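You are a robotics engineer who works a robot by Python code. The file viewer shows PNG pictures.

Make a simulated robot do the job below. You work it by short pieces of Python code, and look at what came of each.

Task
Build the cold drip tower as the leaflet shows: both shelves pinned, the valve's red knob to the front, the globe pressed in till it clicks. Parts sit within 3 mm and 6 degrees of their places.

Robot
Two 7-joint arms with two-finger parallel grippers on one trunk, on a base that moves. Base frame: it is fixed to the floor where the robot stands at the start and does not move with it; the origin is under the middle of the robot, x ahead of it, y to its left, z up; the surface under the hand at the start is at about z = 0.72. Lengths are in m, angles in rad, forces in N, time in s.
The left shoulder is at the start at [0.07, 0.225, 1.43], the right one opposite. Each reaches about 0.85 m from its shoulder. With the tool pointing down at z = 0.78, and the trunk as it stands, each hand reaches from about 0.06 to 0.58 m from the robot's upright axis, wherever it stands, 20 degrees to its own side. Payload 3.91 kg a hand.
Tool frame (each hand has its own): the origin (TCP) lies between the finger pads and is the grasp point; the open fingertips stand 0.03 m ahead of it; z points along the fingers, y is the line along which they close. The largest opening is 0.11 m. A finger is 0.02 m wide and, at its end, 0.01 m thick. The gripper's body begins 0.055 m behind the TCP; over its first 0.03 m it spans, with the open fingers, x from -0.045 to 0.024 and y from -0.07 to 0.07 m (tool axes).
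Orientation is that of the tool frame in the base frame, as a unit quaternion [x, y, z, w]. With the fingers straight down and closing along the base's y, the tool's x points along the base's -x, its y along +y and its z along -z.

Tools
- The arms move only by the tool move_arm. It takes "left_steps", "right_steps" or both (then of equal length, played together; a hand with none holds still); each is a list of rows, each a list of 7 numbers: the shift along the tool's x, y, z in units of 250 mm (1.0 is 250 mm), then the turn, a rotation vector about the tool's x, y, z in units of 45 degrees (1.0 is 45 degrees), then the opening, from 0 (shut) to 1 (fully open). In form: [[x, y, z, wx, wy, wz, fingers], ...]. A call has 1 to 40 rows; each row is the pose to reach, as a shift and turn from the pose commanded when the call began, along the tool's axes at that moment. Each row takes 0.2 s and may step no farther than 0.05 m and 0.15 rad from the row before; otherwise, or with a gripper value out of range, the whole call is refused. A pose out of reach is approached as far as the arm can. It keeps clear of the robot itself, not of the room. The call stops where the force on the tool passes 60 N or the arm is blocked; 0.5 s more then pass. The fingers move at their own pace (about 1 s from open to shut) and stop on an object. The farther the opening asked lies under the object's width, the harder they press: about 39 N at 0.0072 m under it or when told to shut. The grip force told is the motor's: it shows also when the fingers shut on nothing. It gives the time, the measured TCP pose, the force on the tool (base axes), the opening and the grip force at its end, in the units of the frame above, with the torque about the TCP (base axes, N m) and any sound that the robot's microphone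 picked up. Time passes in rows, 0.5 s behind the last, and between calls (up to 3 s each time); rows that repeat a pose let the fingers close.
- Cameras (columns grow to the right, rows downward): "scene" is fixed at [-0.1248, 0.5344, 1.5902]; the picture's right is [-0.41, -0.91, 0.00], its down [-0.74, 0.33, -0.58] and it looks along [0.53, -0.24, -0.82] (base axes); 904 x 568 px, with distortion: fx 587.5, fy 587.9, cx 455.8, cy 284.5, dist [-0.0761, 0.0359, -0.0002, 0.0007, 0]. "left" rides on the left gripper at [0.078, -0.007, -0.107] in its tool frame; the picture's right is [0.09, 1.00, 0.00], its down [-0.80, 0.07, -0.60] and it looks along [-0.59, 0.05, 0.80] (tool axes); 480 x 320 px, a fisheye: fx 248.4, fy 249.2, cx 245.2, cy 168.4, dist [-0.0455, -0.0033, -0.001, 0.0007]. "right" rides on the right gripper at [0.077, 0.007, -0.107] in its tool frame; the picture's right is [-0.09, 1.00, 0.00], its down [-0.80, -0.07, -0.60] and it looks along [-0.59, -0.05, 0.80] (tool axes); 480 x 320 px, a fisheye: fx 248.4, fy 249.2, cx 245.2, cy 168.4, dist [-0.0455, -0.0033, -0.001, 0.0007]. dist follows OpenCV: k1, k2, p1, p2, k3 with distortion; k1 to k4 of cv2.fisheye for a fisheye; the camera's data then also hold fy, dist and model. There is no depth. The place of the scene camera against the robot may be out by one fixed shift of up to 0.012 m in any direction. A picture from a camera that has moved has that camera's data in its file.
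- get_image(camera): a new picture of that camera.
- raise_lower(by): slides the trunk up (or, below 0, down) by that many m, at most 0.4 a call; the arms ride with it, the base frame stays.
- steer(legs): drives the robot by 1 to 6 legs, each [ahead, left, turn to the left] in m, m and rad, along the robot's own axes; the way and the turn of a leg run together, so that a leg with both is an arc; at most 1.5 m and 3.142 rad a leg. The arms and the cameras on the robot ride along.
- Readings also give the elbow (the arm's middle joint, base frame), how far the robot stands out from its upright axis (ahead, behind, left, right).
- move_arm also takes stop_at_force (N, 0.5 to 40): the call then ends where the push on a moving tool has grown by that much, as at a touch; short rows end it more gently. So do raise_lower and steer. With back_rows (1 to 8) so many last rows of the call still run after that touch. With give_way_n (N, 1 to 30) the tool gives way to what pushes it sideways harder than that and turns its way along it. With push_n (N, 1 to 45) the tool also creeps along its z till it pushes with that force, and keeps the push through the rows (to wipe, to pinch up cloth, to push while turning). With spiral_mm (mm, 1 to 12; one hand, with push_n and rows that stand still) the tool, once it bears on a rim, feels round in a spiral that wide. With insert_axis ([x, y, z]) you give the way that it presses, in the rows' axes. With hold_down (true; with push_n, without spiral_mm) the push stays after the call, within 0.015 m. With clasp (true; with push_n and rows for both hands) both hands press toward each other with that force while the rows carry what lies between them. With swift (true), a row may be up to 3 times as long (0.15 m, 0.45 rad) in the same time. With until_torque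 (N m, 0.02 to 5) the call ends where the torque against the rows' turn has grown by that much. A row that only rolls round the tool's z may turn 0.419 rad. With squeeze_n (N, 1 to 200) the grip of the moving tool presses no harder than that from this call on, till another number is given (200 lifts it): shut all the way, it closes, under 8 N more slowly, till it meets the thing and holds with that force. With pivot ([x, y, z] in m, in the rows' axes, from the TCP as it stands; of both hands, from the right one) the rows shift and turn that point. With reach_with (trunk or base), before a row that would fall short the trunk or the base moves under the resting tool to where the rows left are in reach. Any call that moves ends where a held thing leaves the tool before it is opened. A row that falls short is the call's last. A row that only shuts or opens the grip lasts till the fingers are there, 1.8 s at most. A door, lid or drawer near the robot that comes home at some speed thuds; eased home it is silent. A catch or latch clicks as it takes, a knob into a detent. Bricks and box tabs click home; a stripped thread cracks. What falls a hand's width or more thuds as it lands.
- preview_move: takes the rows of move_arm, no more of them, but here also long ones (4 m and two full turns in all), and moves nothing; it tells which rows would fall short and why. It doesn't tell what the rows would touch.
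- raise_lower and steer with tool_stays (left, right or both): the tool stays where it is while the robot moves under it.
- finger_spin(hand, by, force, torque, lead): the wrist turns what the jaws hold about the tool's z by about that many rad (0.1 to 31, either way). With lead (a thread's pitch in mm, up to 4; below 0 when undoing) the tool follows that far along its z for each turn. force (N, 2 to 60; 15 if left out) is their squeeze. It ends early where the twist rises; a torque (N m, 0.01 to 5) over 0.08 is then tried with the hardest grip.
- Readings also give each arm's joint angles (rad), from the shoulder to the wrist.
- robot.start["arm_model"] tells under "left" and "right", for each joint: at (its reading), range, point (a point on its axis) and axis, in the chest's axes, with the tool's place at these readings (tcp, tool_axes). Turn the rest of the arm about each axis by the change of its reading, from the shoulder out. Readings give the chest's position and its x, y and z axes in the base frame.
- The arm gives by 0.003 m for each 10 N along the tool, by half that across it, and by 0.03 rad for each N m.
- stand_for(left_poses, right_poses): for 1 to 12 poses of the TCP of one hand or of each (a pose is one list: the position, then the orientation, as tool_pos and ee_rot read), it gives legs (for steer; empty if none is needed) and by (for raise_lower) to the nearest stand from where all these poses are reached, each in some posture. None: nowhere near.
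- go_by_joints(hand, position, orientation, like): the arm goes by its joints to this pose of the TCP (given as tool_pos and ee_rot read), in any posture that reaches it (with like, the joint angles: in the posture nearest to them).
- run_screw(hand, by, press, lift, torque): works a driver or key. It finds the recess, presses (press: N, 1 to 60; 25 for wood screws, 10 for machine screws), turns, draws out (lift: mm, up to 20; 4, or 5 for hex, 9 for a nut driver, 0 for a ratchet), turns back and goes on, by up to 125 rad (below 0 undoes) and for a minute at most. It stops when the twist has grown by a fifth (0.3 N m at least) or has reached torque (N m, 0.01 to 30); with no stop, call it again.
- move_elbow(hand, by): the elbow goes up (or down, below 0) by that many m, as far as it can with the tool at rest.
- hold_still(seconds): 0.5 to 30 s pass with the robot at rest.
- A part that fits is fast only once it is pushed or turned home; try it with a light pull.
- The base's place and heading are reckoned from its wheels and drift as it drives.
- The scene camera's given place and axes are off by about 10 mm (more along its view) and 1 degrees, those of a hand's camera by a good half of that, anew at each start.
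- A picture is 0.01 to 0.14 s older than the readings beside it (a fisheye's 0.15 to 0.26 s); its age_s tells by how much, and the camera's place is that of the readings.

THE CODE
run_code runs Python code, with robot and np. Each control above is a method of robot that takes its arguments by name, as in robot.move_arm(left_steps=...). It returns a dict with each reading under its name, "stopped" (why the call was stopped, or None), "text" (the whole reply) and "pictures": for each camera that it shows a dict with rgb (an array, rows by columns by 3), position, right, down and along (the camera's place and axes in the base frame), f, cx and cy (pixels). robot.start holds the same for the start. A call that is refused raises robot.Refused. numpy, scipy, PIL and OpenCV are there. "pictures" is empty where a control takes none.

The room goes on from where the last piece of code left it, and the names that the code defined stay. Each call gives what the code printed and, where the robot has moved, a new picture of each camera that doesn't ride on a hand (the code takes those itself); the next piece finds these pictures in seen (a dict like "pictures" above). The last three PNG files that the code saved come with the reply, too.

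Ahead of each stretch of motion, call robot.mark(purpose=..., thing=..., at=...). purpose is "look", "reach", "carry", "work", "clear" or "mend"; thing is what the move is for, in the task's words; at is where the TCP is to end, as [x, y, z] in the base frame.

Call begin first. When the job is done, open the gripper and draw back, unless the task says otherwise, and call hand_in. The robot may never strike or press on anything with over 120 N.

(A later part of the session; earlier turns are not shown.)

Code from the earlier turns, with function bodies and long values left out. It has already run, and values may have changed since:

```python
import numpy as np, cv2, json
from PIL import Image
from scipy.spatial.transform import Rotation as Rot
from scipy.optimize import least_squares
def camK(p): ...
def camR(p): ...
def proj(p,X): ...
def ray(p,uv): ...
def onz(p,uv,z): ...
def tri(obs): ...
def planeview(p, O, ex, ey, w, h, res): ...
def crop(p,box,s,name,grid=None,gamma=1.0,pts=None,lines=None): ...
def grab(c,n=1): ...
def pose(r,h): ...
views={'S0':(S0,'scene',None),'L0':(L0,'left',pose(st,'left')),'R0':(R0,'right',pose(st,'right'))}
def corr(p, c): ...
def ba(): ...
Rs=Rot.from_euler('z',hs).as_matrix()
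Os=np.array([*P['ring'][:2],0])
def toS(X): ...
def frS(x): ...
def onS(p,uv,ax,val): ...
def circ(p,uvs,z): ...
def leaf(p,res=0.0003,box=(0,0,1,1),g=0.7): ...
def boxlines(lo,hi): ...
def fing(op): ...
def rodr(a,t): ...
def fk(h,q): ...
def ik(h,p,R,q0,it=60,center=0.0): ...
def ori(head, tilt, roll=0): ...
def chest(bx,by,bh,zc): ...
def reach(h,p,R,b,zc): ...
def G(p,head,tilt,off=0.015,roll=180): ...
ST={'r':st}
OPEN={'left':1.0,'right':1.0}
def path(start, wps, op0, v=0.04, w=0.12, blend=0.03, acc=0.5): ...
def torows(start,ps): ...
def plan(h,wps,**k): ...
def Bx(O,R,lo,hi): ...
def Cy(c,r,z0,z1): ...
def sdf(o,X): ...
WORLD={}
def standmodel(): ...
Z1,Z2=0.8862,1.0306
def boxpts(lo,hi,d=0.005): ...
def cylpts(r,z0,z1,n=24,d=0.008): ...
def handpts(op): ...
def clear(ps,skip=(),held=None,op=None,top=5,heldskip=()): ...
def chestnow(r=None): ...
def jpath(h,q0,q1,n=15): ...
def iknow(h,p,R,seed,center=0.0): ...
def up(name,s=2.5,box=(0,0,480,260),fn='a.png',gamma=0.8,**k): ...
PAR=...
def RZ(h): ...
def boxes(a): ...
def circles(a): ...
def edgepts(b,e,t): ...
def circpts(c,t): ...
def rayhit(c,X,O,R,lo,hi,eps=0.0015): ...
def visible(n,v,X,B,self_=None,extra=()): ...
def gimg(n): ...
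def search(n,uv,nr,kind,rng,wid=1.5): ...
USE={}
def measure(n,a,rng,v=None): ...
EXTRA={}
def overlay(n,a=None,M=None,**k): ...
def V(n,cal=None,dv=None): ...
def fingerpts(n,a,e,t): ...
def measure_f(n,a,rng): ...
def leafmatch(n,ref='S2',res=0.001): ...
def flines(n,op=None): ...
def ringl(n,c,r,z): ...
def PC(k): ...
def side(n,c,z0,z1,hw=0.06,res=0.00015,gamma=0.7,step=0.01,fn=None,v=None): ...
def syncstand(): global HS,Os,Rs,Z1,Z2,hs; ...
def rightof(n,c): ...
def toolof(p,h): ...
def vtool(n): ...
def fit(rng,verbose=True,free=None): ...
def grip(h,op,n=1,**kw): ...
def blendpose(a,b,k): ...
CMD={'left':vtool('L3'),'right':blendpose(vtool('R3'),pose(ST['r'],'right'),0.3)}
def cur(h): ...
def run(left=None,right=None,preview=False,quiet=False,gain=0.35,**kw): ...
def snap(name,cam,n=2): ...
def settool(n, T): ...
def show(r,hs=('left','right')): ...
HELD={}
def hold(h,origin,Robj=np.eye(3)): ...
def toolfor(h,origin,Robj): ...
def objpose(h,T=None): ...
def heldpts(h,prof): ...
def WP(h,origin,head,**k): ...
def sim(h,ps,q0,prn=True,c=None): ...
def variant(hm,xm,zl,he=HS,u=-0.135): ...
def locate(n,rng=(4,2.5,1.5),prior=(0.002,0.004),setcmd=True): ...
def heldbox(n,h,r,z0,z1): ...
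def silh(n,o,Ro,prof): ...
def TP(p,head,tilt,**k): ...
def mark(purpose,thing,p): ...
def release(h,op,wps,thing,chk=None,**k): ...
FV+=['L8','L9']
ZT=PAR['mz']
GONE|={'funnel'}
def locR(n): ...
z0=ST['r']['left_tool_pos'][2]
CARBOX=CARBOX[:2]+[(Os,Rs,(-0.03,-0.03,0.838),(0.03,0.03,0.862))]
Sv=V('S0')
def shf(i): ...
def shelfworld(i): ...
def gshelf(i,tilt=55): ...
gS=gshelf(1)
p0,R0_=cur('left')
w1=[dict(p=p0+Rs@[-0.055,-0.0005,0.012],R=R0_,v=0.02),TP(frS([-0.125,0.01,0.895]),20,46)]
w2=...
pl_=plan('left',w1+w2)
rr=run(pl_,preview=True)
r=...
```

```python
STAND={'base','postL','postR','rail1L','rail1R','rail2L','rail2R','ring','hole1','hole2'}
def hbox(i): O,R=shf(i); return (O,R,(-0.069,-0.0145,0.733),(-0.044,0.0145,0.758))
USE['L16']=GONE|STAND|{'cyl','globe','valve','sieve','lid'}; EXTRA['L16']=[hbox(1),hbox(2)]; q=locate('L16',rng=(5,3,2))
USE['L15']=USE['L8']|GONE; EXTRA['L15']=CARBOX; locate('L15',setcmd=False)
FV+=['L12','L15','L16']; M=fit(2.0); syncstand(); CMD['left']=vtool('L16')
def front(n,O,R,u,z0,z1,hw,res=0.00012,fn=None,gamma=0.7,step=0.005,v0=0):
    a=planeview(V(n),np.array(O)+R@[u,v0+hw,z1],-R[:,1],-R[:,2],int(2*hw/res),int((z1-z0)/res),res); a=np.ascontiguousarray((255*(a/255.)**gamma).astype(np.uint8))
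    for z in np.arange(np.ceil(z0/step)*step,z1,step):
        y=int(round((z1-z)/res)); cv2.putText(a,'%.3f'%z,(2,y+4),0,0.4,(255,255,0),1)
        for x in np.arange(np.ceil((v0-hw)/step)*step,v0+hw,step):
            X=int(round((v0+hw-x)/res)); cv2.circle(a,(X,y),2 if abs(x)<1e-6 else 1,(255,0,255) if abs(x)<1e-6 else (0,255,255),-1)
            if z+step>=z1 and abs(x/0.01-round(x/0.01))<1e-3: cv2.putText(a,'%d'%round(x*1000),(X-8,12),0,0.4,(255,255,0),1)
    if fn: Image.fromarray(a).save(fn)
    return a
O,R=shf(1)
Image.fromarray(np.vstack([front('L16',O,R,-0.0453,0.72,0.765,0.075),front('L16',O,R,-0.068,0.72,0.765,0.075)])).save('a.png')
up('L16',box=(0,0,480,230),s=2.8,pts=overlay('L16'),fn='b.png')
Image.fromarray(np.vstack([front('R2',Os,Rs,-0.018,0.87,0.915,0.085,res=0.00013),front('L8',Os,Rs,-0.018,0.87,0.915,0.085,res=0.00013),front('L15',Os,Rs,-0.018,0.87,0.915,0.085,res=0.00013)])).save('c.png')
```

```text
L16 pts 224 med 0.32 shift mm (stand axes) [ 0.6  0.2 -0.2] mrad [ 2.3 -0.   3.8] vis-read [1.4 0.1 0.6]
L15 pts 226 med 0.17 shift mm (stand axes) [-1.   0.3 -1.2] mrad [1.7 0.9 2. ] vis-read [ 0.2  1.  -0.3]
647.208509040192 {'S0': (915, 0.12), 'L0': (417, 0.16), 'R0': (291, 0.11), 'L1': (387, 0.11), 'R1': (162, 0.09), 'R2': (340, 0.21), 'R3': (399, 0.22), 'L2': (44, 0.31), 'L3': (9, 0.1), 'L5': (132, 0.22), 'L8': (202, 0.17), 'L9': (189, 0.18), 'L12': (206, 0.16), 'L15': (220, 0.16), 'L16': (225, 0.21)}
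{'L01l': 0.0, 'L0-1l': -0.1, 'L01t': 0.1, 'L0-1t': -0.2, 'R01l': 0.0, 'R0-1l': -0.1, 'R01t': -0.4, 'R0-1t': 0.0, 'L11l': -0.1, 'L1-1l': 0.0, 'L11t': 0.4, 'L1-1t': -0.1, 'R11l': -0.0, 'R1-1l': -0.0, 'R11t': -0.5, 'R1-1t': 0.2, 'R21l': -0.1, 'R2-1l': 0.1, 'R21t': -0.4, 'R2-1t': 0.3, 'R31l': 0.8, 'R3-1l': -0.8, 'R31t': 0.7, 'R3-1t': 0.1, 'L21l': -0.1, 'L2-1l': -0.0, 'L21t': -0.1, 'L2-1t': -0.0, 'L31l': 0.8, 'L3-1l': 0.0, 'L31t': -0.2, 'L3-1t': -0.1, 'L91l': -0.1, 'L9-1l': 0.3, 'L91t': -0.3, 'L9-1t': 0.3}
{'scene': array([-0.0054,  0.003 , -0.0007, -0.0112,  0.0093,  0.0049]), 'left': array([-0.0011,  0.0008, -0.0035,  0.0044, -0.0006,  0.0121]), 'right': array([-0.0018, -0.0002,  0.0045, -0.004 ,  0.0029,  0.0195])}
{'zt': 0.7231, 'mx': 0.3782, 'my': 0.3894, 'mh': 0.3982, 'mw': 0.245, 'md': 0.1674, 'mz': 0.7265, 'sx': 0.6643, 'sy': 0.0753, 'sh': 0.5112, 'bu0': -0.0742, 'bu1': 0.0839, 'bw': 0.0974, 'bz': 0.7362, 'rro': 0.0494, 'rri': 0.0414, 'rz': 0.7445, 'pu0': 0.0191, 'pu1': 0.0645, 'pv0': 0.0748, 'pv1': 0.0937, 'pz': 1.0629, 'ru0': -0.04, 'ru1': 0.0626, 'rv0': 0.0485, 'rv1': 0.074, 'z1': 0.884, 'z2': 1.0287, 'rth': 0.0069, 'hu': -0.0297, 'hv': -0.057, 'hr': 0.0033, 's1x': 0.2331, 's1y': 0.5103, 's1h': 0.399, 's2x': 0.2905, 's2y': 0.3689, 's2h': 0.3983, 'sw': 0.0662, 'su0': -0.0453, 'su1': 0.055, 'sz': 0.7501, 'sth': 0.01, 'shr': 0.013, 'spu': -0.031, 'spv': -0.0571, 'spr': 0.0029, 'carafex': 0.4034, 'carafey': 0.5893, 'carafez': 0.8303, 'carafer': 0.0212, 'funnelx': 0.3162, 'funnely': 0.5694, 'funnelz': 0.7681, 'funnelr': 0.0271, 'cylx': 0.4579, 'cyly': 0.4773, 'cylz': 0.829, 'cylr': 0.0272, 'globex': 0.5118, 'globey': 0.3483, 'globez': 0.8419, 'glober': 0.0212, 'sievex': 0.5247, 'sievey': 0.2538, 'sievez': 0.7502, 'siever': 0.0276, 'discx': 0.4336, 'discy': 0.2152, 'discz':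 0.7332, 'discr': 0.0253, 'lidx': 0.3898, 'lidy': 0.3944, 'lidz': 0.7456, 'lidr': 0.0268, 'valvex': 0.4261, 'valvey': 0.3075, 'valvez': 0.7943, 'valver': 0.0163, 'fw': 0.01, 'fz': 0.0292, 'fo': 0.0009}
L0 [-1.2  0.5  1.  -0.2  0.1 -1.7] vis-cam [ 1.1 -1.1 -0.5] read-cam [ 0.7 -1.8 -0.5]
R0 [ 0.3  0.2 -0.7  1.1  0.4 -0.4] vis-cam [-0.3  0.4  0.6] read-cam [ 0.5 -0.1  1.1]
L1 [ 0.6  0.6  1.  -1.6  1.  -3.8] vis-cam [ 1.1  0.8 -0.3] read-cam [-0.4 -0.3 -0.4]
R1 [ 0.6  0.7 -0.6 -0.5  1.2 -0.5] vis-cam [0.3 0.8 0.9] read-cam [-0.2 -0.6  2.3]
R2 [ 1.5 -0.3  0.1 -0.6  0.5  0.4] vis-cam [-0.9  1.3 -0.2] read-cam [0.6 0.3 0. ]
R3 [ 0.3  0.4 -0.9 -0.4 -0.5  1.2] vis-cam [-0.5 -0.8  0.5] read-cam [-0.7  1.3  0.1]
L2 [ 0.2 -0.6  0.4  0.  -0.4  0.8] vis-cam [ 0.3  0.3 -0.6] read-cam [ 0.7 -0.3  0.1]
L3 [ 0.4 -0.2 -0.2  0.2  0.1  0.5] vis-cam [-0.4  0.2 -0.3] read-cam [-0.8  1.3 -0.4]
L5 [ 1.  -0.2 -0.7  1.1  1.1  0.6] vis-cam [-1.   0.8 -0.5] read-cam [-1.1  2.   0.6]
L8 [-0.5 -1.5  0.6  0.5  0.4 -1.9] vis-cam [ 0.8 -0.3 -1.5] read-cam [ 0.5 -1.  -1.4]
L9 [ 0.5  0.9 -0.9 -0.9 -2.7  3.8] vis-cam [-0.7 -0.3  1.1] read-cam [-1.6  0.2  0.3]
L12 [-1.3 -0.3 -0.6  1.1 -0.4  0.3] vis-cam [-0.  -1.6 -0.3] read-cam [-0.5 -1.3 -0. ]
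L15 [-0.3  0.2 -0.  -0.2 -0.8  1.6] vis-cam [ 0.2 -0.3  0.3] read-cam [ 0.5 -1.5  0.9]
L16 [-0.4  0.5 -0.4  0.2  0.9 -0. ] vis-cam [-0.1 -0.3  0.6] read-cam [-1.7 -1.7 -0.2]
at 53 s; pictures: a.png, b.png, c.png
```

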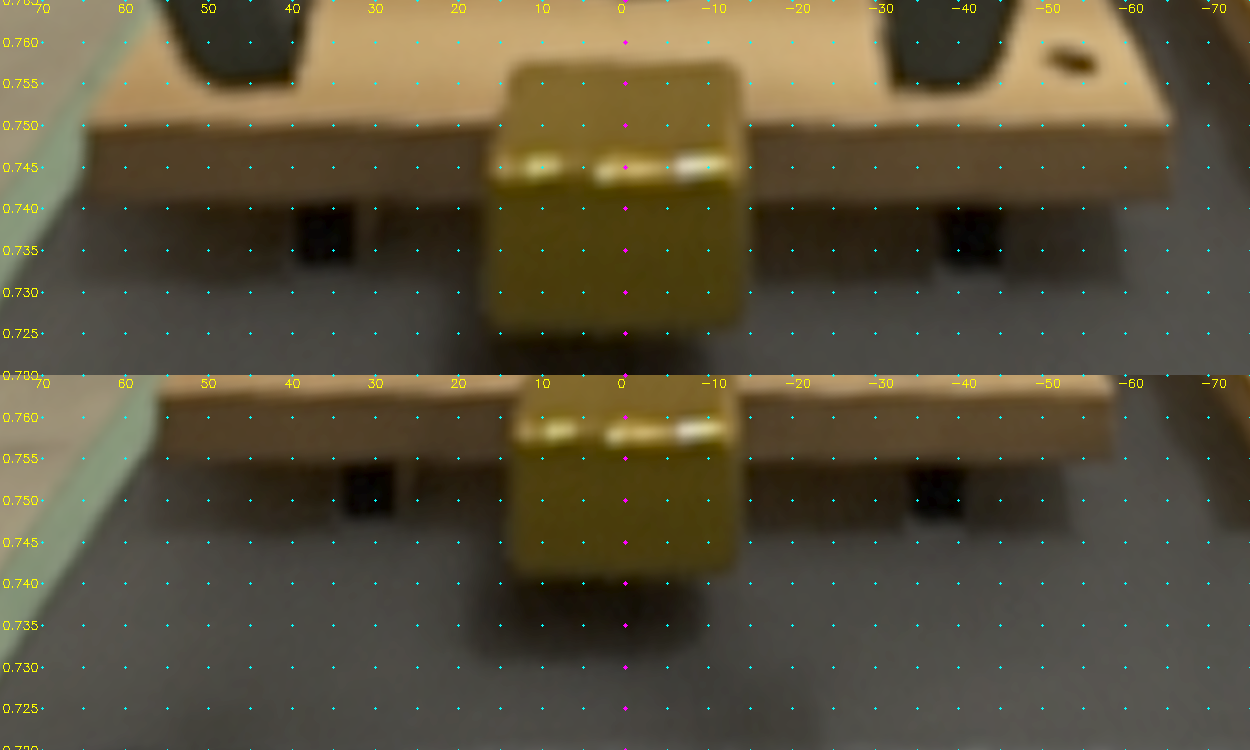

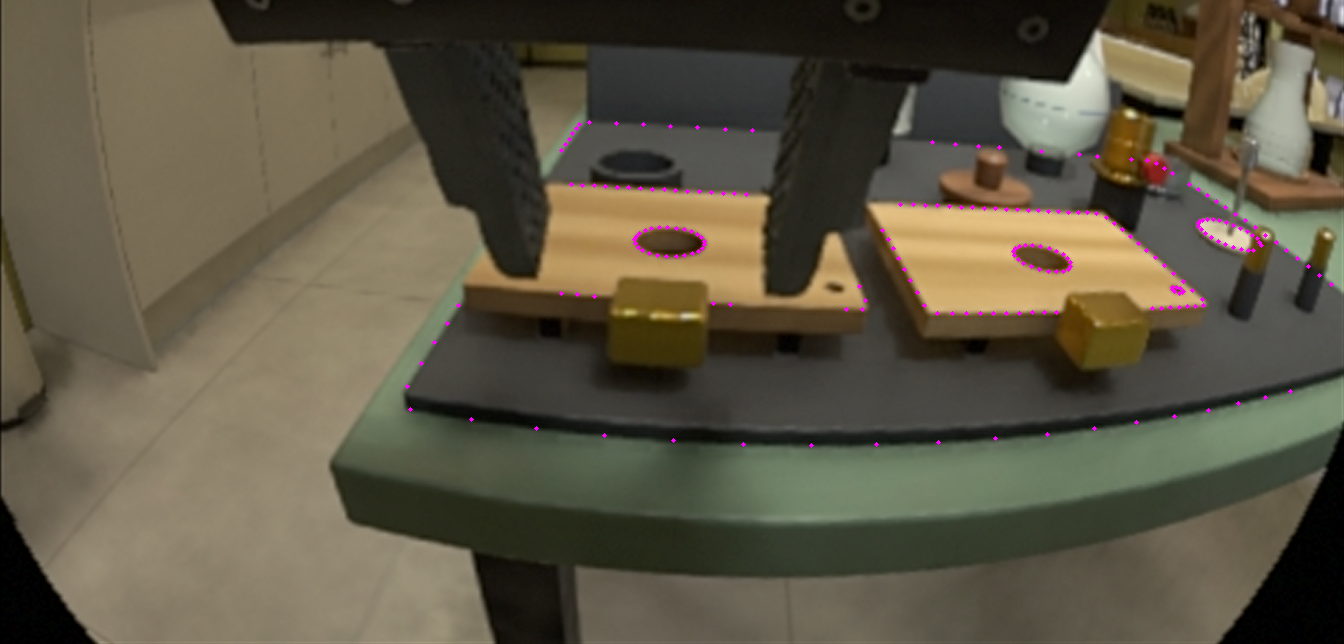

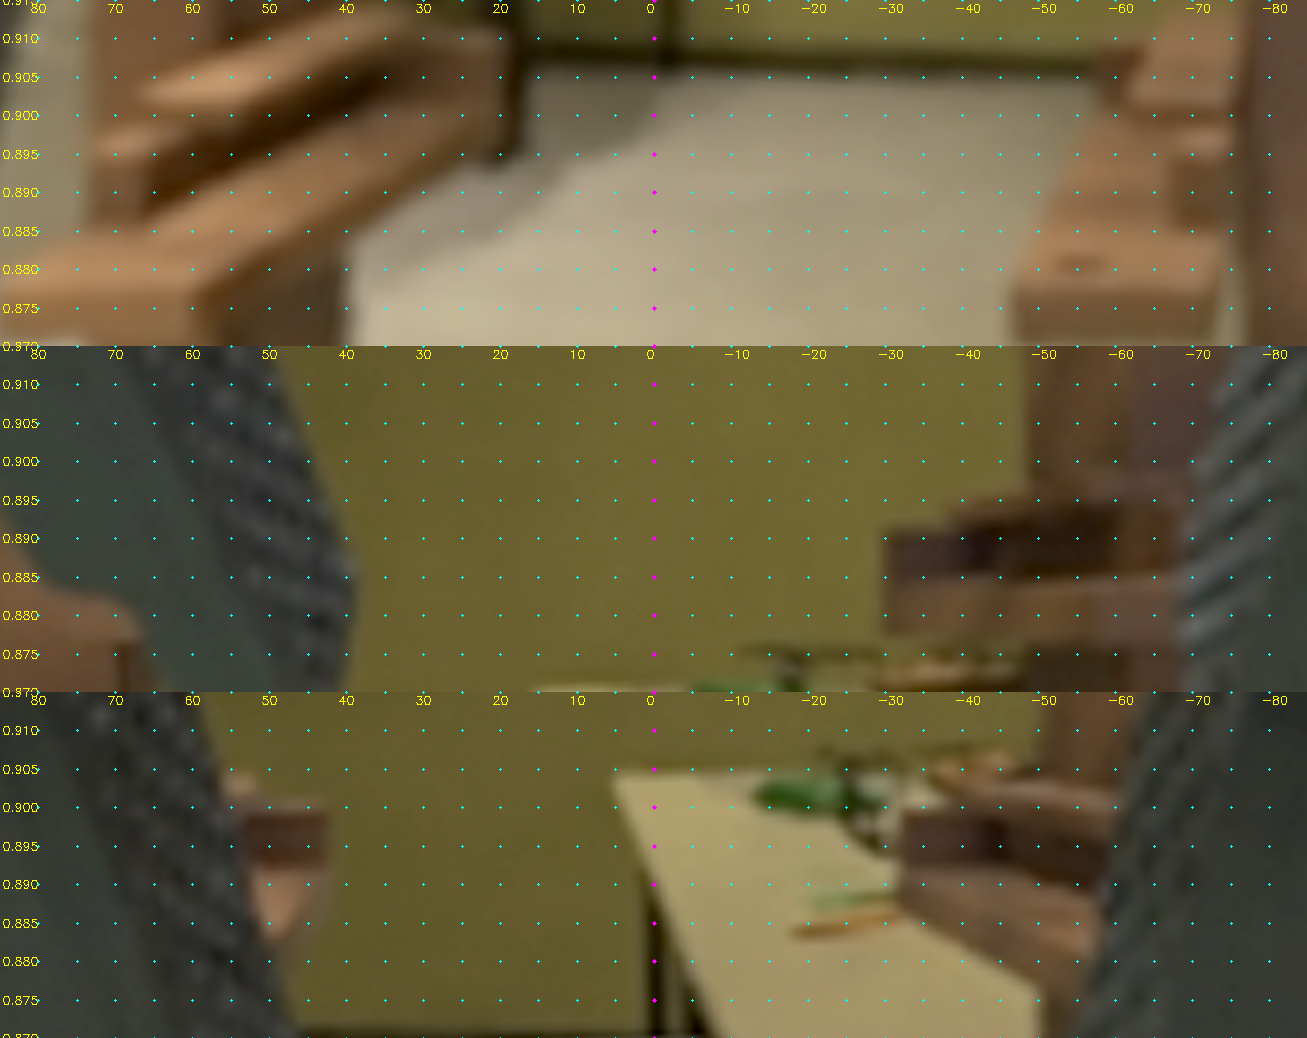

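```python
def shelfworld(i):
    O,R=shf(i); WORLD['sh%d'%i]=[Bx(O,R,(-0.0453,-0.0662,0.740),(0.055,0.0662,0.750)),Bx(O,R,(-0.068,-0.0135,0.740),(-0.045,0.0135,0.758))]
shelfworld(1); shelfworld(2)
def gshelf(i,tilt=55):
    O,R=shf(i); t=np.radians(tilt)
    return G(O+R@[-0.0485-0.01*np.sin(t),0,0.7405],np.degrees(PAR['s%dh'%i]),tilt,off=0.03)
gS=gshelf(1)
pl_=plan('left',[dict(p=gS[0]-0.02*gS[1][:,2],R=gS[1],op=0.38,v=0.025),dict(p=gS[0],v=0.01)]); clear(pl_); rr=run(pl_,preview=True)
mark('reach','lower shelf',gS[0]); r=run(pl_); snap('L17','left'); USE['L17']=USE['L16']; EXTRA['L17']=EXTRA['L16']; q=locate('L17')
O,R=shf(1); p,Rt_=cur('left'); print('tip in shelf frame',(p+0.03*Rt_[:,2]-O)@R,'rot err',Rot.from_matrix(Rt_@gS[1].T).as_rotvec()@R)
up('L17',box=(0,0,480,230),s=2.8,pts=q); front('L17',O,R,-0.058,0.72,0.775,0.075,fn='b.png')
```

```text
clear: fing/sh1 3@4, fing/table 9@4, fing/sh2 55@4, body/sh1 64@4, body/table 70@4
5 rows: every row is in reach
left read-aim mm (stand axes) [-1.9 -0.9 -0.5] mrad [-9. -2. -0.]
left p [0.1638 0.4799 0.7646] S [-0.2386  0.5977  0.7646] head 22.2 tilt 54.8 F [0.3, -1.0, -0.1] mean None T [-0.02, -0.01, 0.04] op 0.0415 g 0.1 
   q [-0.878, -0.072, 0.808, 1.838, -0.613, -0.316, 0.393] elb [-0.1536, 0.218, 1.0913]
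t 54.3 stopped None chest [0.0029, 0.0001, 1.2899] {}
L17 pts 203 med 0.26 shift mm (stand axes) [ 1.5 -1.6 -1.1] mrad [-6.7  1.  -2.1] vis-read [ 2.6 -1.1 -0.9]
tip in shelf frame [-0.0557 -0.0022  0.7391] rot err [-0.0106 -0.0009 -0.0024]
at 54 s; pictures: scene, a.png, b.png
```

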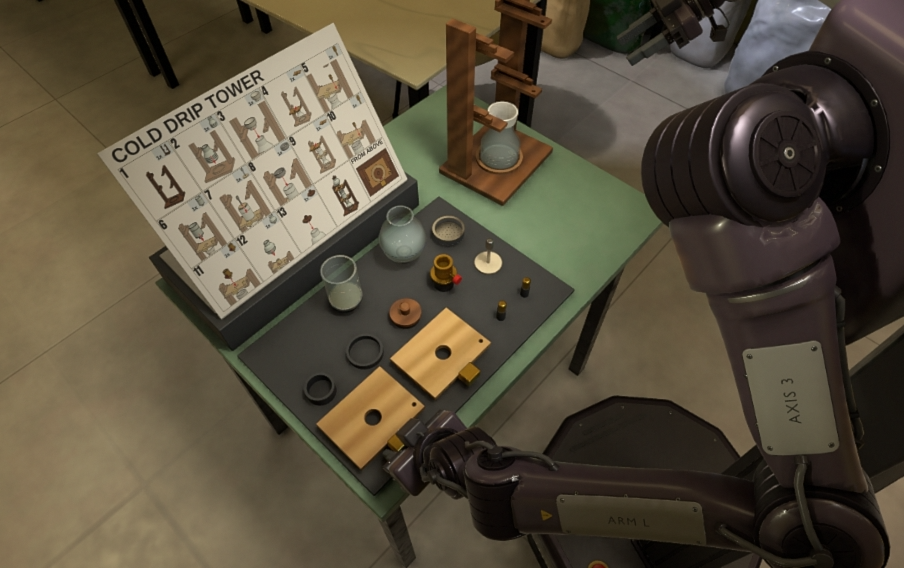

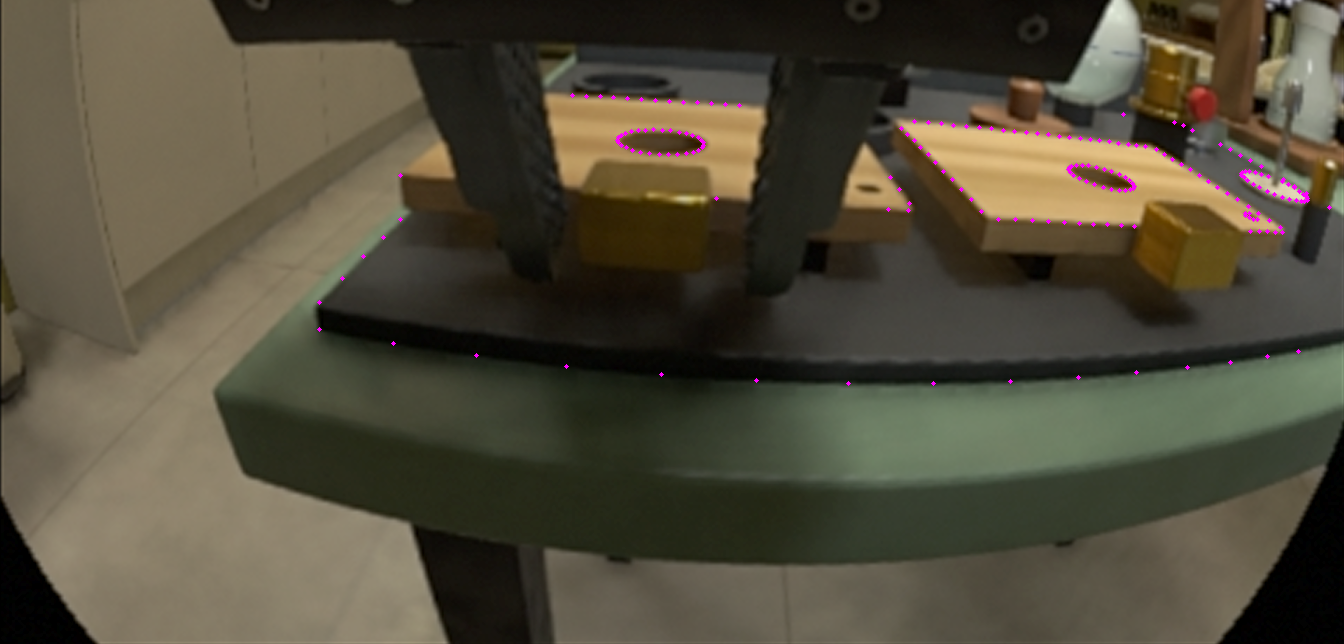

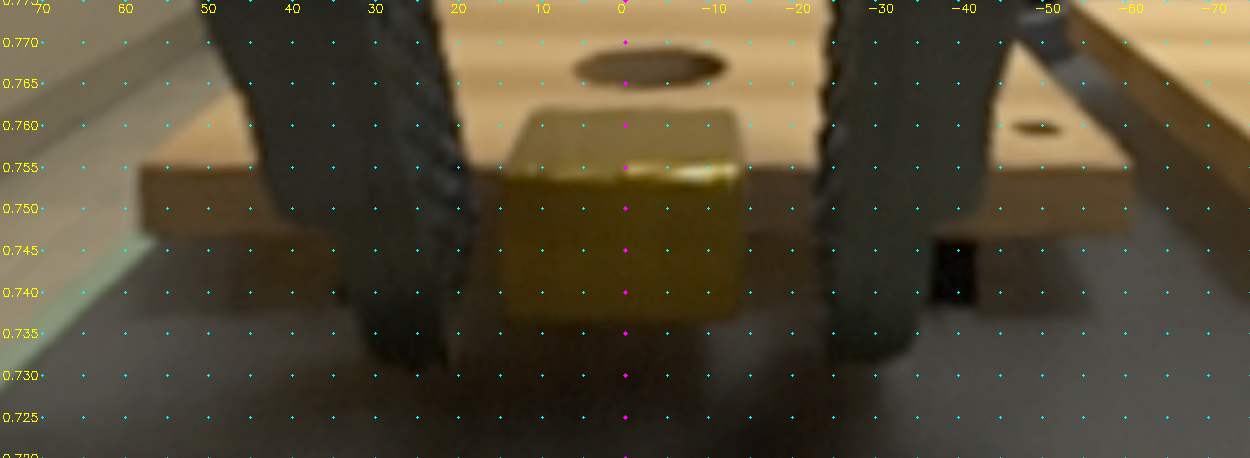

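```python
r=run([(gS[0],gS[1],0.33),(gS[0],gS[1],0.0)],squeeze_n=39,gain=0)
snap('L18','left'); USE['L18']=USE['L16']; EXTRA['L18']=EXTRA['L16']; q=locate('L18')
p,Rt_=cur('left'); print('tip in shelf frame',(p+0.03*Rt_[:,2]-O)@R,'rot err',Rot.from_matrix(Rt_@gS[1].T).as_rotvec()@R)
up('L18',box=(0,0,480,230),s=2.8,pts=q); front('L18',O,R,-0.0453,0.72,0.775,0.075,fn='b.png')
```

```text
left read-aim mm (stand axes) [-1.5 -0.5  0.3] mrad [ 5. -4. -3.]
left p [0.1639 0.4804 0.7654] S [-0.2383  0.5981  0.7654] head 23.1 tilt 54.8 F [-1.3, 0.2, 1.1] mean None T [-0.01, -0.01, -0.02] op 0.027 g 38.3 
   q [-0.881, -0.073, 0.81, 1.845, -0.606, -0.319, 0.386] elb [-0.1509, 0.2167, 1.0895]
t 55.1 stopped None chest [0.0029, -0.0001, 1.2899] {}
L18 pts 216 med 0.28 shift mm (stand axes) [0.2 0.2 0.7] mrad [ 1.1 -1.3 -2.4] vis-read [1.3 0.9 0.5]
tip in shelf frame [-0.0569  0.0004  0.7414] rot err [ 0.0019 -0.0014 -0.0026]
at 55 s; pictures: scene, a.png, b.png
```

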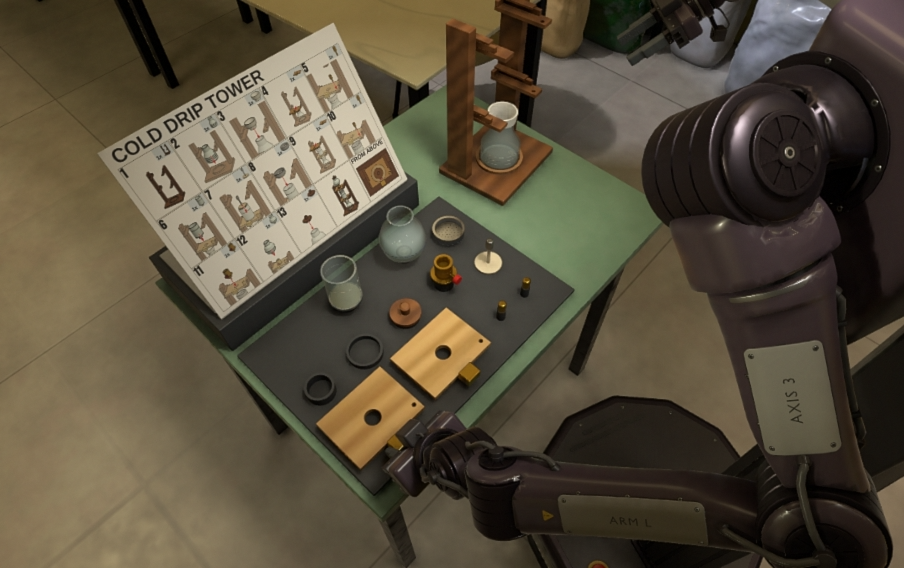

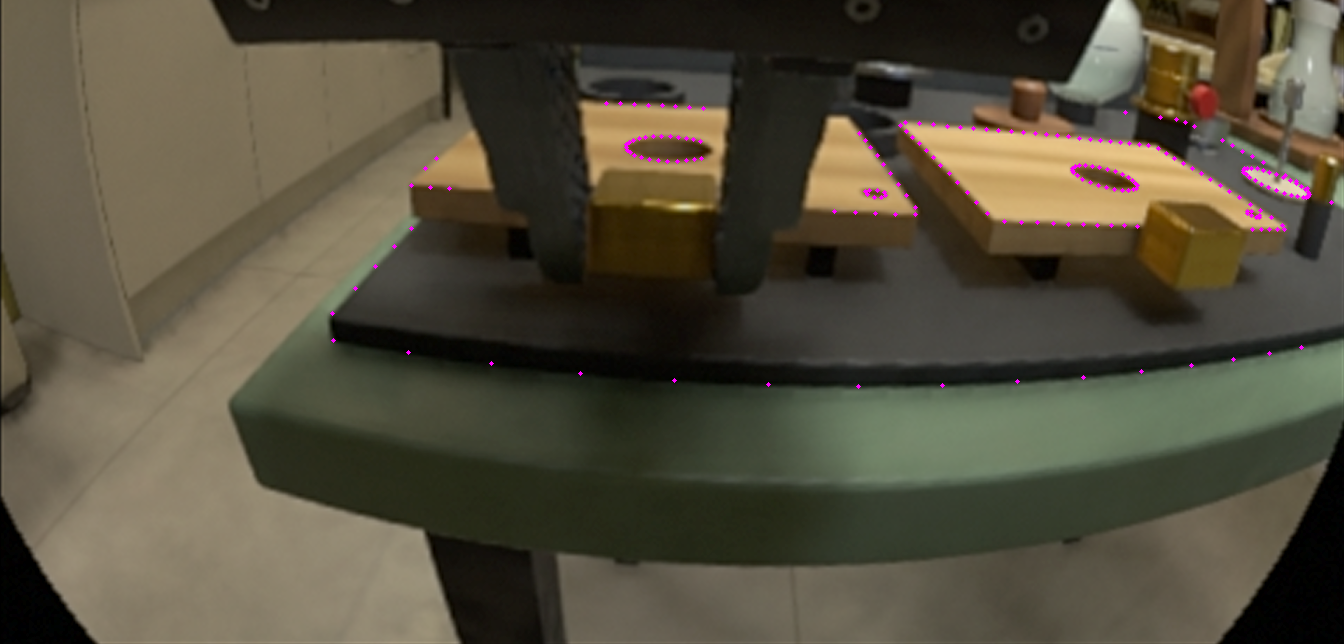

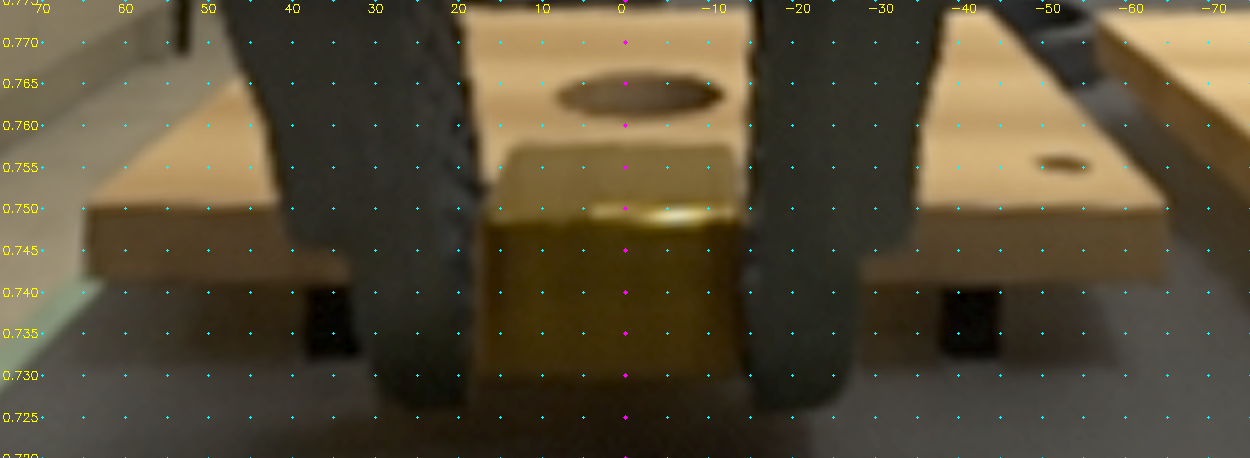

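```python
O,R=shf(1); hold('left',O+[0,0,0.7406],R); print(HELD['left'])
def shelfpts(h):
    X=np.r_[boxpts((-0.0453,-0.066,0),(0.055,0.066,0.0095)),boxpts((-0.068,-0.0135,0),(-0.045,0.0135,0.018))]; o,Ro=HELD[h]; return X@Ro.T+o
GONE|={'shelf1','shole1','spin1'}; WORLD.pop('sh1',None); WORLD['feet1']=[Bx(O,R,(-0.04,-0.045,ZT),(0.05,0.045,0.74))]
o0=objpose('left')[0]; h0=np.degrees(PAR['s1h'])
def shwps(hm1,hm2,xm): return [WP('left',o0+[0,0,0.03],h0,v=0.02,b=0.015),WP('left',[0.30,0.44,0.86],hm1,b=0.08),WP('left',[xm,0.2,0.895],hm2,b=0.1),WP('left',frS([-0.112,0,Z1+0.004]),HS)]
for a in [(15,-5,0.49),(5,-10,0.5),(10,5,0.48)]:
    wps=shwps(*a); full=plan('left',wps+[WP('left',frS([0,0,Z1+0.0005]),HS)])
    o=sim('left',full,ST['r']['left_joint angles']); clear(full,held=shelfpts('left'),op=0.027,top=8,heldskip=['feet1']); rr=run(full,preview=True)
```

```text
(array([-0.0461, -0.0003,  0.0633]), array([[-0.8183,  0.0032, -0.5747],
       [ 0.0026,  1.    ,  0.0019],
       [ 0.5747,  0.0001, -0.8183]]))
1 [-0.89 -0.06  0.83  1.88 -0.64 -0.35  0.43] 0.0 [-0.156  0.218  1.091]
5 [-0.93 -0.06  0.8   2.26 -0.79 -0.56  0.62] 0.0 [-0.164  0.218  1.1  ]
9 [-0.73 -0.01  0.44  2.37 -0.68 -0.93  0.52] 0.0 [-0.118  0.227  1.055]
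13 [-0.36  0.37 -0.28  2.23  0.07 -1.21  0.38] 0.0 [-0.012  0.325  1.02 ]
17 [ 0.59  0.34 -1.31  1.75  0.68 -1.64  0.95] 0.0 [0.234 0.305 1.054]
21 [ 0.62  0.09 -1.04  1.32  0.58 -1.51  0.88] 0.0 [0.252 0.234 1.053]
22 [ 0.62  0.08 -1.    1.29  0.56 -1.48  0.86] 0.0 [0.253 0.231 1.053]
clear: held/rail1 0@19, held/posts 6@20, held/sh2 21@0, fing/feet1 23@0, held/fholder 23@0, held/funnel 25@21, fing/table 25@0, fing/rail1 27@21
22 rows: every row is in reach
1 [-0.89 -0.06  0.83  1.88 -0.64 -0.35  0.43] 0.0 [-0.156  0.218  1.091]
5 [-0.95  0.07  0.85  2.2  -0.92 -0.44  0.63] 0.0 [-0.166  0.259  1.106]
9 [-0.69  0.17  0.5   2.32 -0.9  -0.83  0.72] 0.0 [-0.106  0.282  1.053]
13 [-0.34  0.33 -0.13  2.2  -0.36 -1.18  0.61] 0.0 [-0.006  0.317  1.016]
17 [ 0.54  0.36 -1.22  1.77  0.41 -1.62  1.12] 0.0 [0.223 0.31  1.049]
21 [ 0.63  0.13 -1.02  1.35  0.36 -1.52  1.07] 0.0 [0.253 0.243 1.054]
22 [ 0.63  0.12 -0.99  1.32  0.34 -1.5   1.06] 0.0 [0.254 0.241 1.055]
clear: held/rail1 0@19, held/posts 6@20, held/sh2 21@0, fing/feet1 23@0, held/fholder 23@0, held/funnel 25@21, fing/table 25@0, fing/rail1 27@21
22 rows: every row is in reach
1 [-0.89 -0.06  0.83  1.88 -0.64 -0.35  0.43] 0.0 [-0.156  0.218  1.091]
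5 [-0.95  0.    0.83  2.23 -0.85 -0.5   0.63] 0.0 [-0.167  0.237  1.104]
9 [-0.78 -0.05  0.39  2.39 -0.53 -0.94  0.42] 0.0 [-0.129  0.214  1.064]
13 [-0.22  0.51 -0.62  2.22  0.75 -1.26  0.15] 0.0 [0.026 0.358 1.026]
17 [ 0.7   0.29 -1.49  1.67  1.15 -1.72  0.65] 0.0 [0.259 0.288 1.068]
21 [ 0.61  0.01 -1.03  1.24  0.95 -1.46  0.51] 0.0 [0.249 0.208 1.051]
22 [ 0.61 -0.   -0.98  1.21  0.91 -1.43  0.5 ] 0.0 [0.249 0.205 1.051]
clear: held/rail1 0@19, held/posts 6@21, held/sh2 21@0, fing/feet1 23@0, held/fholder 23@0, held/funnel 25@21, fing/table 25@0, fing/rail1 27@21
22 rows: every row is in reach
at 55 s; pictures: scene
```

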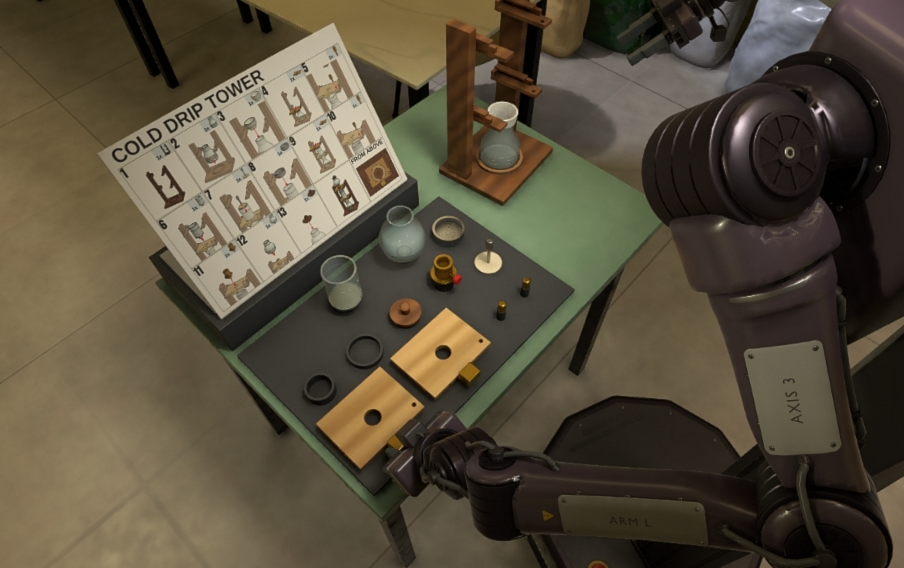

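```python
wps=shwps(15,0,0.48); wps[-1]=WP('left',frS([-0.114,0,Z1+0.004]),HS,v=0.035)
pl_=plan('left',wps); clear(pl_,held=shelfpts('left'),op=0.027,top=8,heldskip=['feet1']); rr=run(pl_,preview=True)
mark('carry','lower shelf',WP('left',frS([0,0,Z1]),HS)['p']); r=run(pl_)
snap('L19','left'); snap('R19','right'); snap('S19','scene')
def shelfbox(n,h='left'):
    o,R=objpose(h,vtool(n) if views[n][1]==h else None); return [(o,R,(-0.047,-0.069,-0.002),(0.057,0.069,0.012)),(o,R,(-0.07,-0.015,-0.002),(-0.044,0.015,0.02))]
USE['L19']=USE['L8']|GONE; EXTRA['L19']=CARBOX+shelfbox('L19'); q=locate('L19')
def shelflines(n,o,R):
    L=boxlines((-0.0453,-0.066,0),(0.055,0.066,0.0095))+[circpts(([0,0,0.0095],0.013),np.linspace(0,6.3,30)),circpts(([-0.031,-0.0571,0.0095],0.003),np.linspace(0,6.3,20))]
    return [proj(V(n),l@R.T+o) for l in L]
o,Ro=objpose('left'); print(toS(o),Rot.from_matrix(Rs.T@Ro).as_rotvec())
up('L19',box=(0,0,480,230),s=2.8,pts=q,lines=shelflines('L19',o,Ro))
def locR(n,extra=[]):
    USE[n]=USE['R5']|GONE; p,R=cur('left'); EXTRA[n]=CARBOX+[(p,R,(-0.05,-0.075,-0.3),(0.1,0.075,0.035))]+extra; locate(n)
locR('R19',shelfbox('R19')); up('R19',box=(230,70,410,170),s=7,lines=shelflines('R19',o,Ro),fn='b.png')
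crop(views['S19'][0],(480,65,590,160),10,'c.png',lines=shelflines('S19',o,Ro),gamma=0.8)
```

```text
clear: held/rail1 12@16, held/sh2 21@0, fing/feet1 23@0, held/fholder 23@0, fing/table 25@0, held/oring 27@0, held/table 30@0, held/funnel 41@18
20 rows: every row is in reach
left read-aim mm (stand axes) [-1.1  0.2 -4.4] mrad [ 1. -2.  4.]
left p [ 0.499  -0.0168  0.9089] S [-0.1892  0.0006  0.9089] head 29.6 tilt 54.8 F [-0.6, -0.1, -1.5] mean None T [-0.07, 0.04, 0.01] op 0.0269 g 39.0 
   q [0.73, 0.11, -1.468, 1.475, 0.969, -1.751, 0.887] elb [0.2728, 0.237, 1.0668]
t 59.8 stopped None chest [0.0046, -0.0024, 1.289] {}
L19 pts 223 med 0.17 shift mm (stand axes) [-1.  -0.1 -2.7] mrad [ 1.7 -5.   3.7] vis-read [-0.3 -0.2 -0.4]
[-0.1152  0.0004  0.8836] [ 0.002  -0.0056  0.0055]
R19 pts 193 med 0.21 shift mm (stand axes) [ 0.   1.  -1.1] mrad [ 1.2 -0.1 -2.2] vis-read [-1.3  1.2 -1. ]
at 60 s; pictures: scene, a.png, b.png, c.png
```

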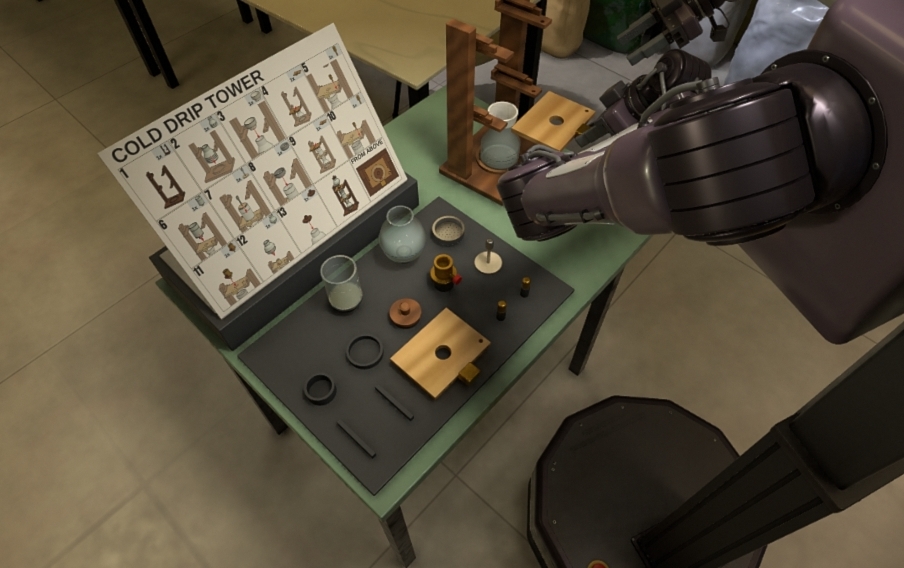

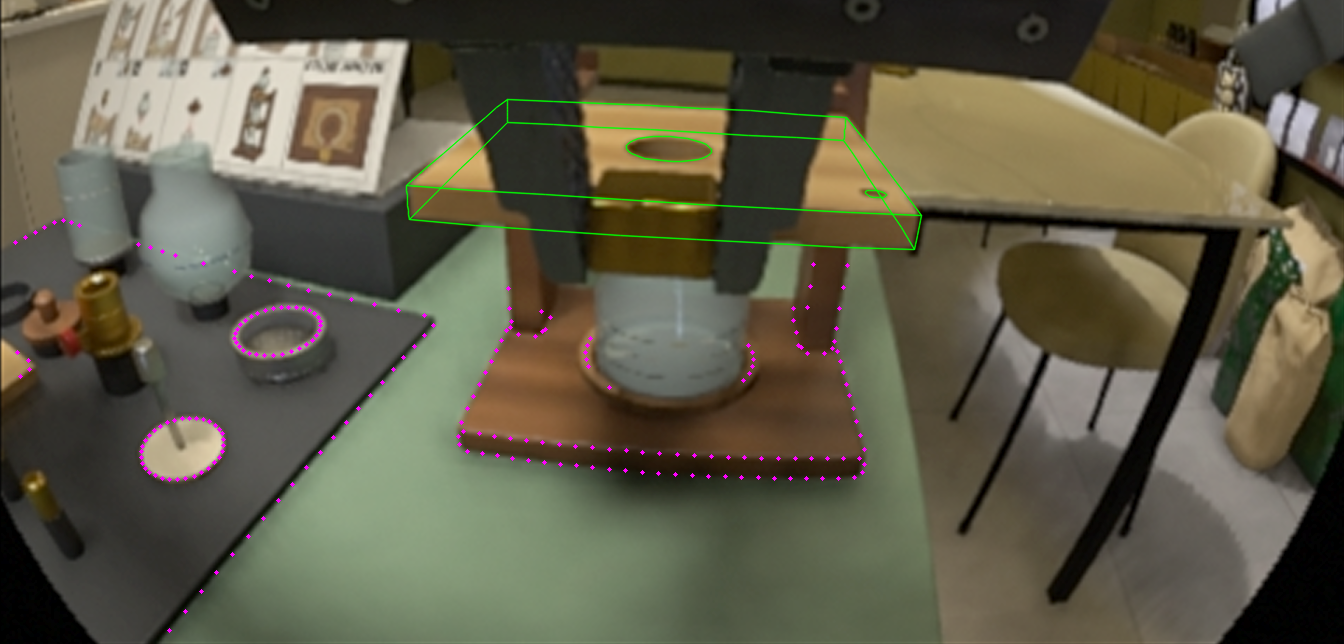

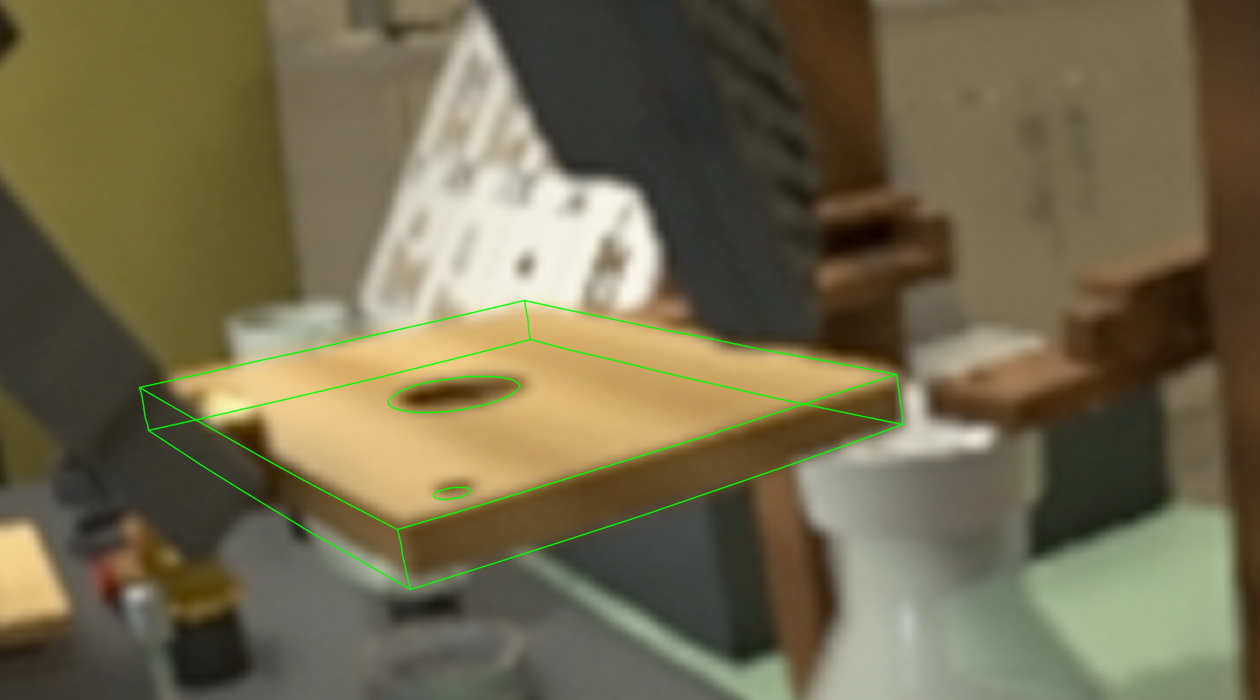

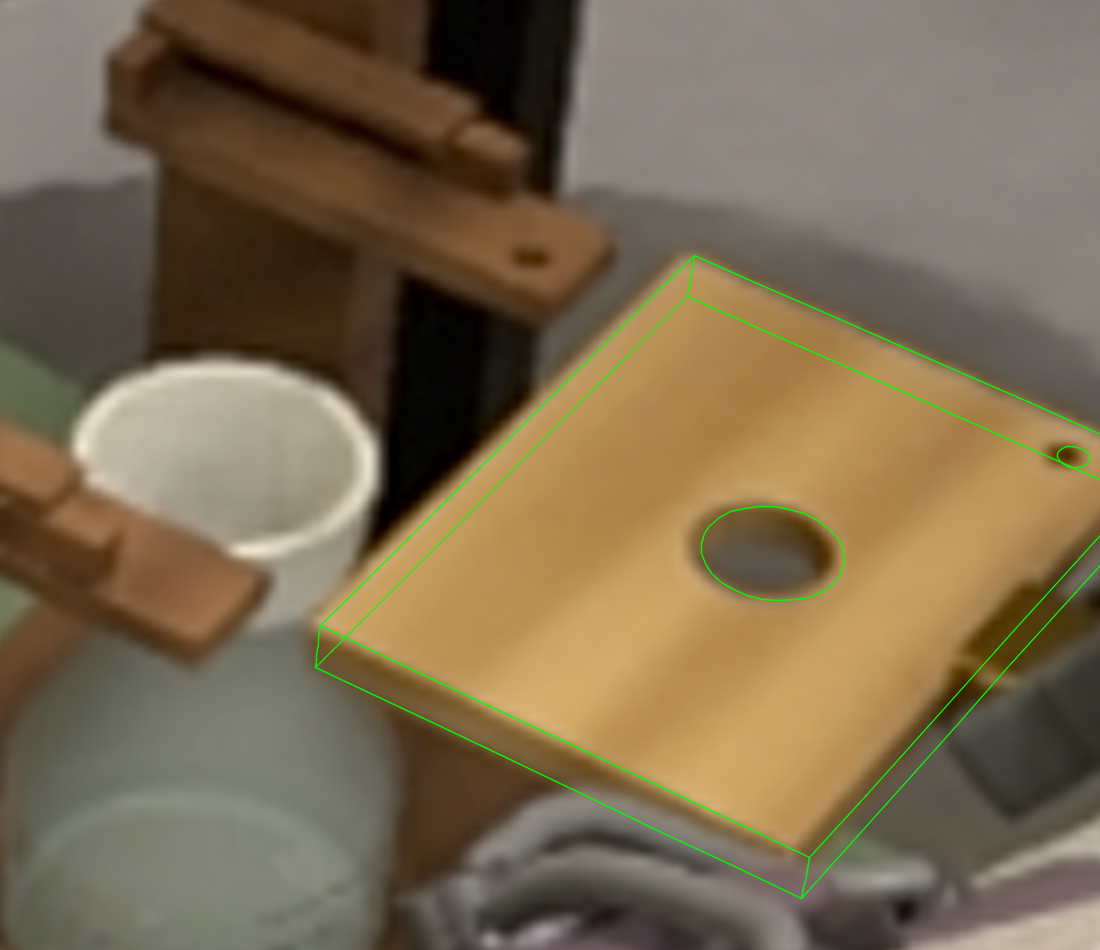

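```python
def fitobj(ns,o,R,curves,prior=(0.002,0.01),extra={},rng=(2.5,1.5)):
    x=np.zeros(6)
    def T(x): return o+x[:3],Rot.from_rotvec(x[3:]).as_matrix()@R
    for g in rng:
        oo,RR=T(x); D=[]
        for n in ns:
            v=V(n)
            for X,Tg,kind,cond in curves:
                if cond is not None and not cond((v['position']-oo)@RR): continue
                Xw=X@RR.T+oo; ok=visible(n,v,Xw,{k:b for k,b in boxes(PAR).items() if k in STAND},None,extra.get(n,()))
                if ok.sum()<2: continue
                uv=proj(v,Xw[ok]); tg=proj(v,Xw[ok]+1e-4*Tg[ok]@RR.T)-uv; tg/=np.linalg.norm(tg,axis=1,keepdims=True); nr=np.stack([-tg[:,1],tg[:,0]],1)
                off,gr=search(n,uv,nr,kind,g); k=gr>4
                if k.sum(): D.append((v,X[ok][k],(uv+off[:,None]*nr)[k],nr[k],n))
        def f(x):
            oo,RR=T(x); e=np.concatenate([((proj(v,X@RR.T+oo)-uv)*nr).sum(1) for v,X,uv,nr,n in D])/0.5
            return np.r_[np.sign(e)*np.sqrt(np.log1p(e*e)),x[:3]/prior[0],x[3:]/prior[1]]
        x=least_squares(f,x,x_scale=1e-3).x
    oo,RR=T(x); print('fit',{n:(sum(len(d[1]) for d in D if d[4]==n),round(float(np.median(np.abs(np.concatenate([((proj(v,X@RR.T+oo)-uv)*nr).sum(1) for v,X,uv,nr,m in D if m==n]+[[0]])))),2)) for n in ns},'pos',toS(oo),'rot',Rot.from_matrix(Rs.T@RR).as_rotvec(),'shift',(x[:3]@Rs*1000).round(1))
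    return oo,RR
def cl(a,b,n=14,cond=None,kind='edge'):
    a,b=np.array(a,float),np.array(b,float); X=a+(b-a)*np.linspace(0.05,0.95,n)[:,None]; return (X,np.tile((b-a)/np.linalg.norm(b-a),(n,1)),kind,cond)
def cc(c,r,n=20,kind='edge',cond=None):
    t=np.linspace(0,2*np.pi,n,endpoint=False); return (circpts((c,r),t),np.stack([-np.sin(t),np.cos(t),0*t],1),kind,cond)
TH=0.0095; sw=0.0658
SHC=[cl((-0.0453,sw,TH),(0.055,sw,TH)),cl((-0.0453,-sw,TH),(0.055,-sw,TH)),cl((0.055,-sw,TH),(0.055,sw,TH),18),cl((-0.0453,-sw,TH),(-0.0453,-0.03,TH),6),cl((-0.0453,sw,TH),(-0.0453,0.03,TH),6),
     cl((-0.0453,-sw,0),(0.055,-sw,0),cond=lambda c:c[1]<-0.07),cl((-0.0453,sw,0),(0.055,sw,0),cond=lambda c:c[1]>0.07),cc((0,0,TH),0.013,cond=lambda c:c[2]>0.015),cc((-0.031,-0.0571,TH),0.0029,8,cond=lambda c:c[2]>0.1)]
def handbox(h='left'):
    p,R=cur(h); return [(p,R,(-0.012,-0.032,-0.06),(0.012,0.032,0.032)),(p,R,(-0.046,-0.062,-0.3),(0.03,0.062,-0.053))]
hb=handbox(); oo,RR=fitobj(['L19','R19','S19'],o,Ro,SHC,extra={'R19':hb,'S19':hb}); hold('left',oo,RR)
pl_=plan('left',[WP('left',frS([-0.103,0,Z1+0.003]),HS,v=0.012,b=0.005),WP('left',frS([-0.081,0,Z1+0.0022]),HS,v=0.012)])
r=run(pl_,stop_at_force=5)
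snap('L20','left'); snap('R20','right'); snap('S20','scene')
USE['L20']=USE['L19']; EXTRA['L20']=CARBOX+shelfbox('L20'); q=locate('L20'); locR('R20',shelfbox('R20'))
o,Ro=objpose('left'); hb=handbox(); oo,RR=fitobj(['L20','R20','S20'],o,Ro,SHC,extra={'R20':hb,'S20':hb})
up('R20',box=(225,85,325,150),s=12,fn='b.png'); crop(views['S20'][0],(475,65,575,150),11,'c.png',lines=shelflines('S20',oo,RR),gamma=0.8)
```

```text
fit {'L19': (47, 0.26), 'R19': (68, 0.33), 'S19': (86, 0.13)} pos [-0.1129  0.0005  0.8831] rot [-0.0034 -0.0026 -0.0032] shift [ 2.3  0.1 -0.5]
left read-aim mm (stand axes) [ 1.  -1.4  2. ] mrad [ 6.  9. -5.]
left p [ 0.5287 -0.0029  0.9138] S [-0.1565 -0.0018  0.9138] head 30.5 tilt 55.3 F [-0.1, -0.5, 0.0] mean None T [-0.05, 0.04, 0.01] op 0.0269 g 39.6 
   q [0.696, 0.105, -1.34, 1.428, 0.927, -1.695, 0.805] elb [0.2649, 0.2345, 1.0606]
t 62.2 stopped None chest [0.0048, -0.0027, 1.2889] {}
L20 pts 239 med 0.13 shift mm (stand axes) [ 0.9  0.1 -1. ] mrad [ 1.7 -1.2 -3.1] vis-read [ 0.5  1.1 -2.2]
R20 pts 188 med 0.21 shift mm (stand axes) [-0.3  0.4 -0.8] mrad [ 0.9 -0.6 -1. ] vis-read [-1.2  1.7 -1.8]
fit {'L20': (45, 0.21), 'R20': (54, 0.31), 'S20': (83, 0.12)} pos [-0.0798 -0.001   0.8855] rot [ 0.0065  0.0045 -0.0042] shift [-0.3 -0.4 -0.2]
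at 62 s; pictures: scene, b.png, c.png
```

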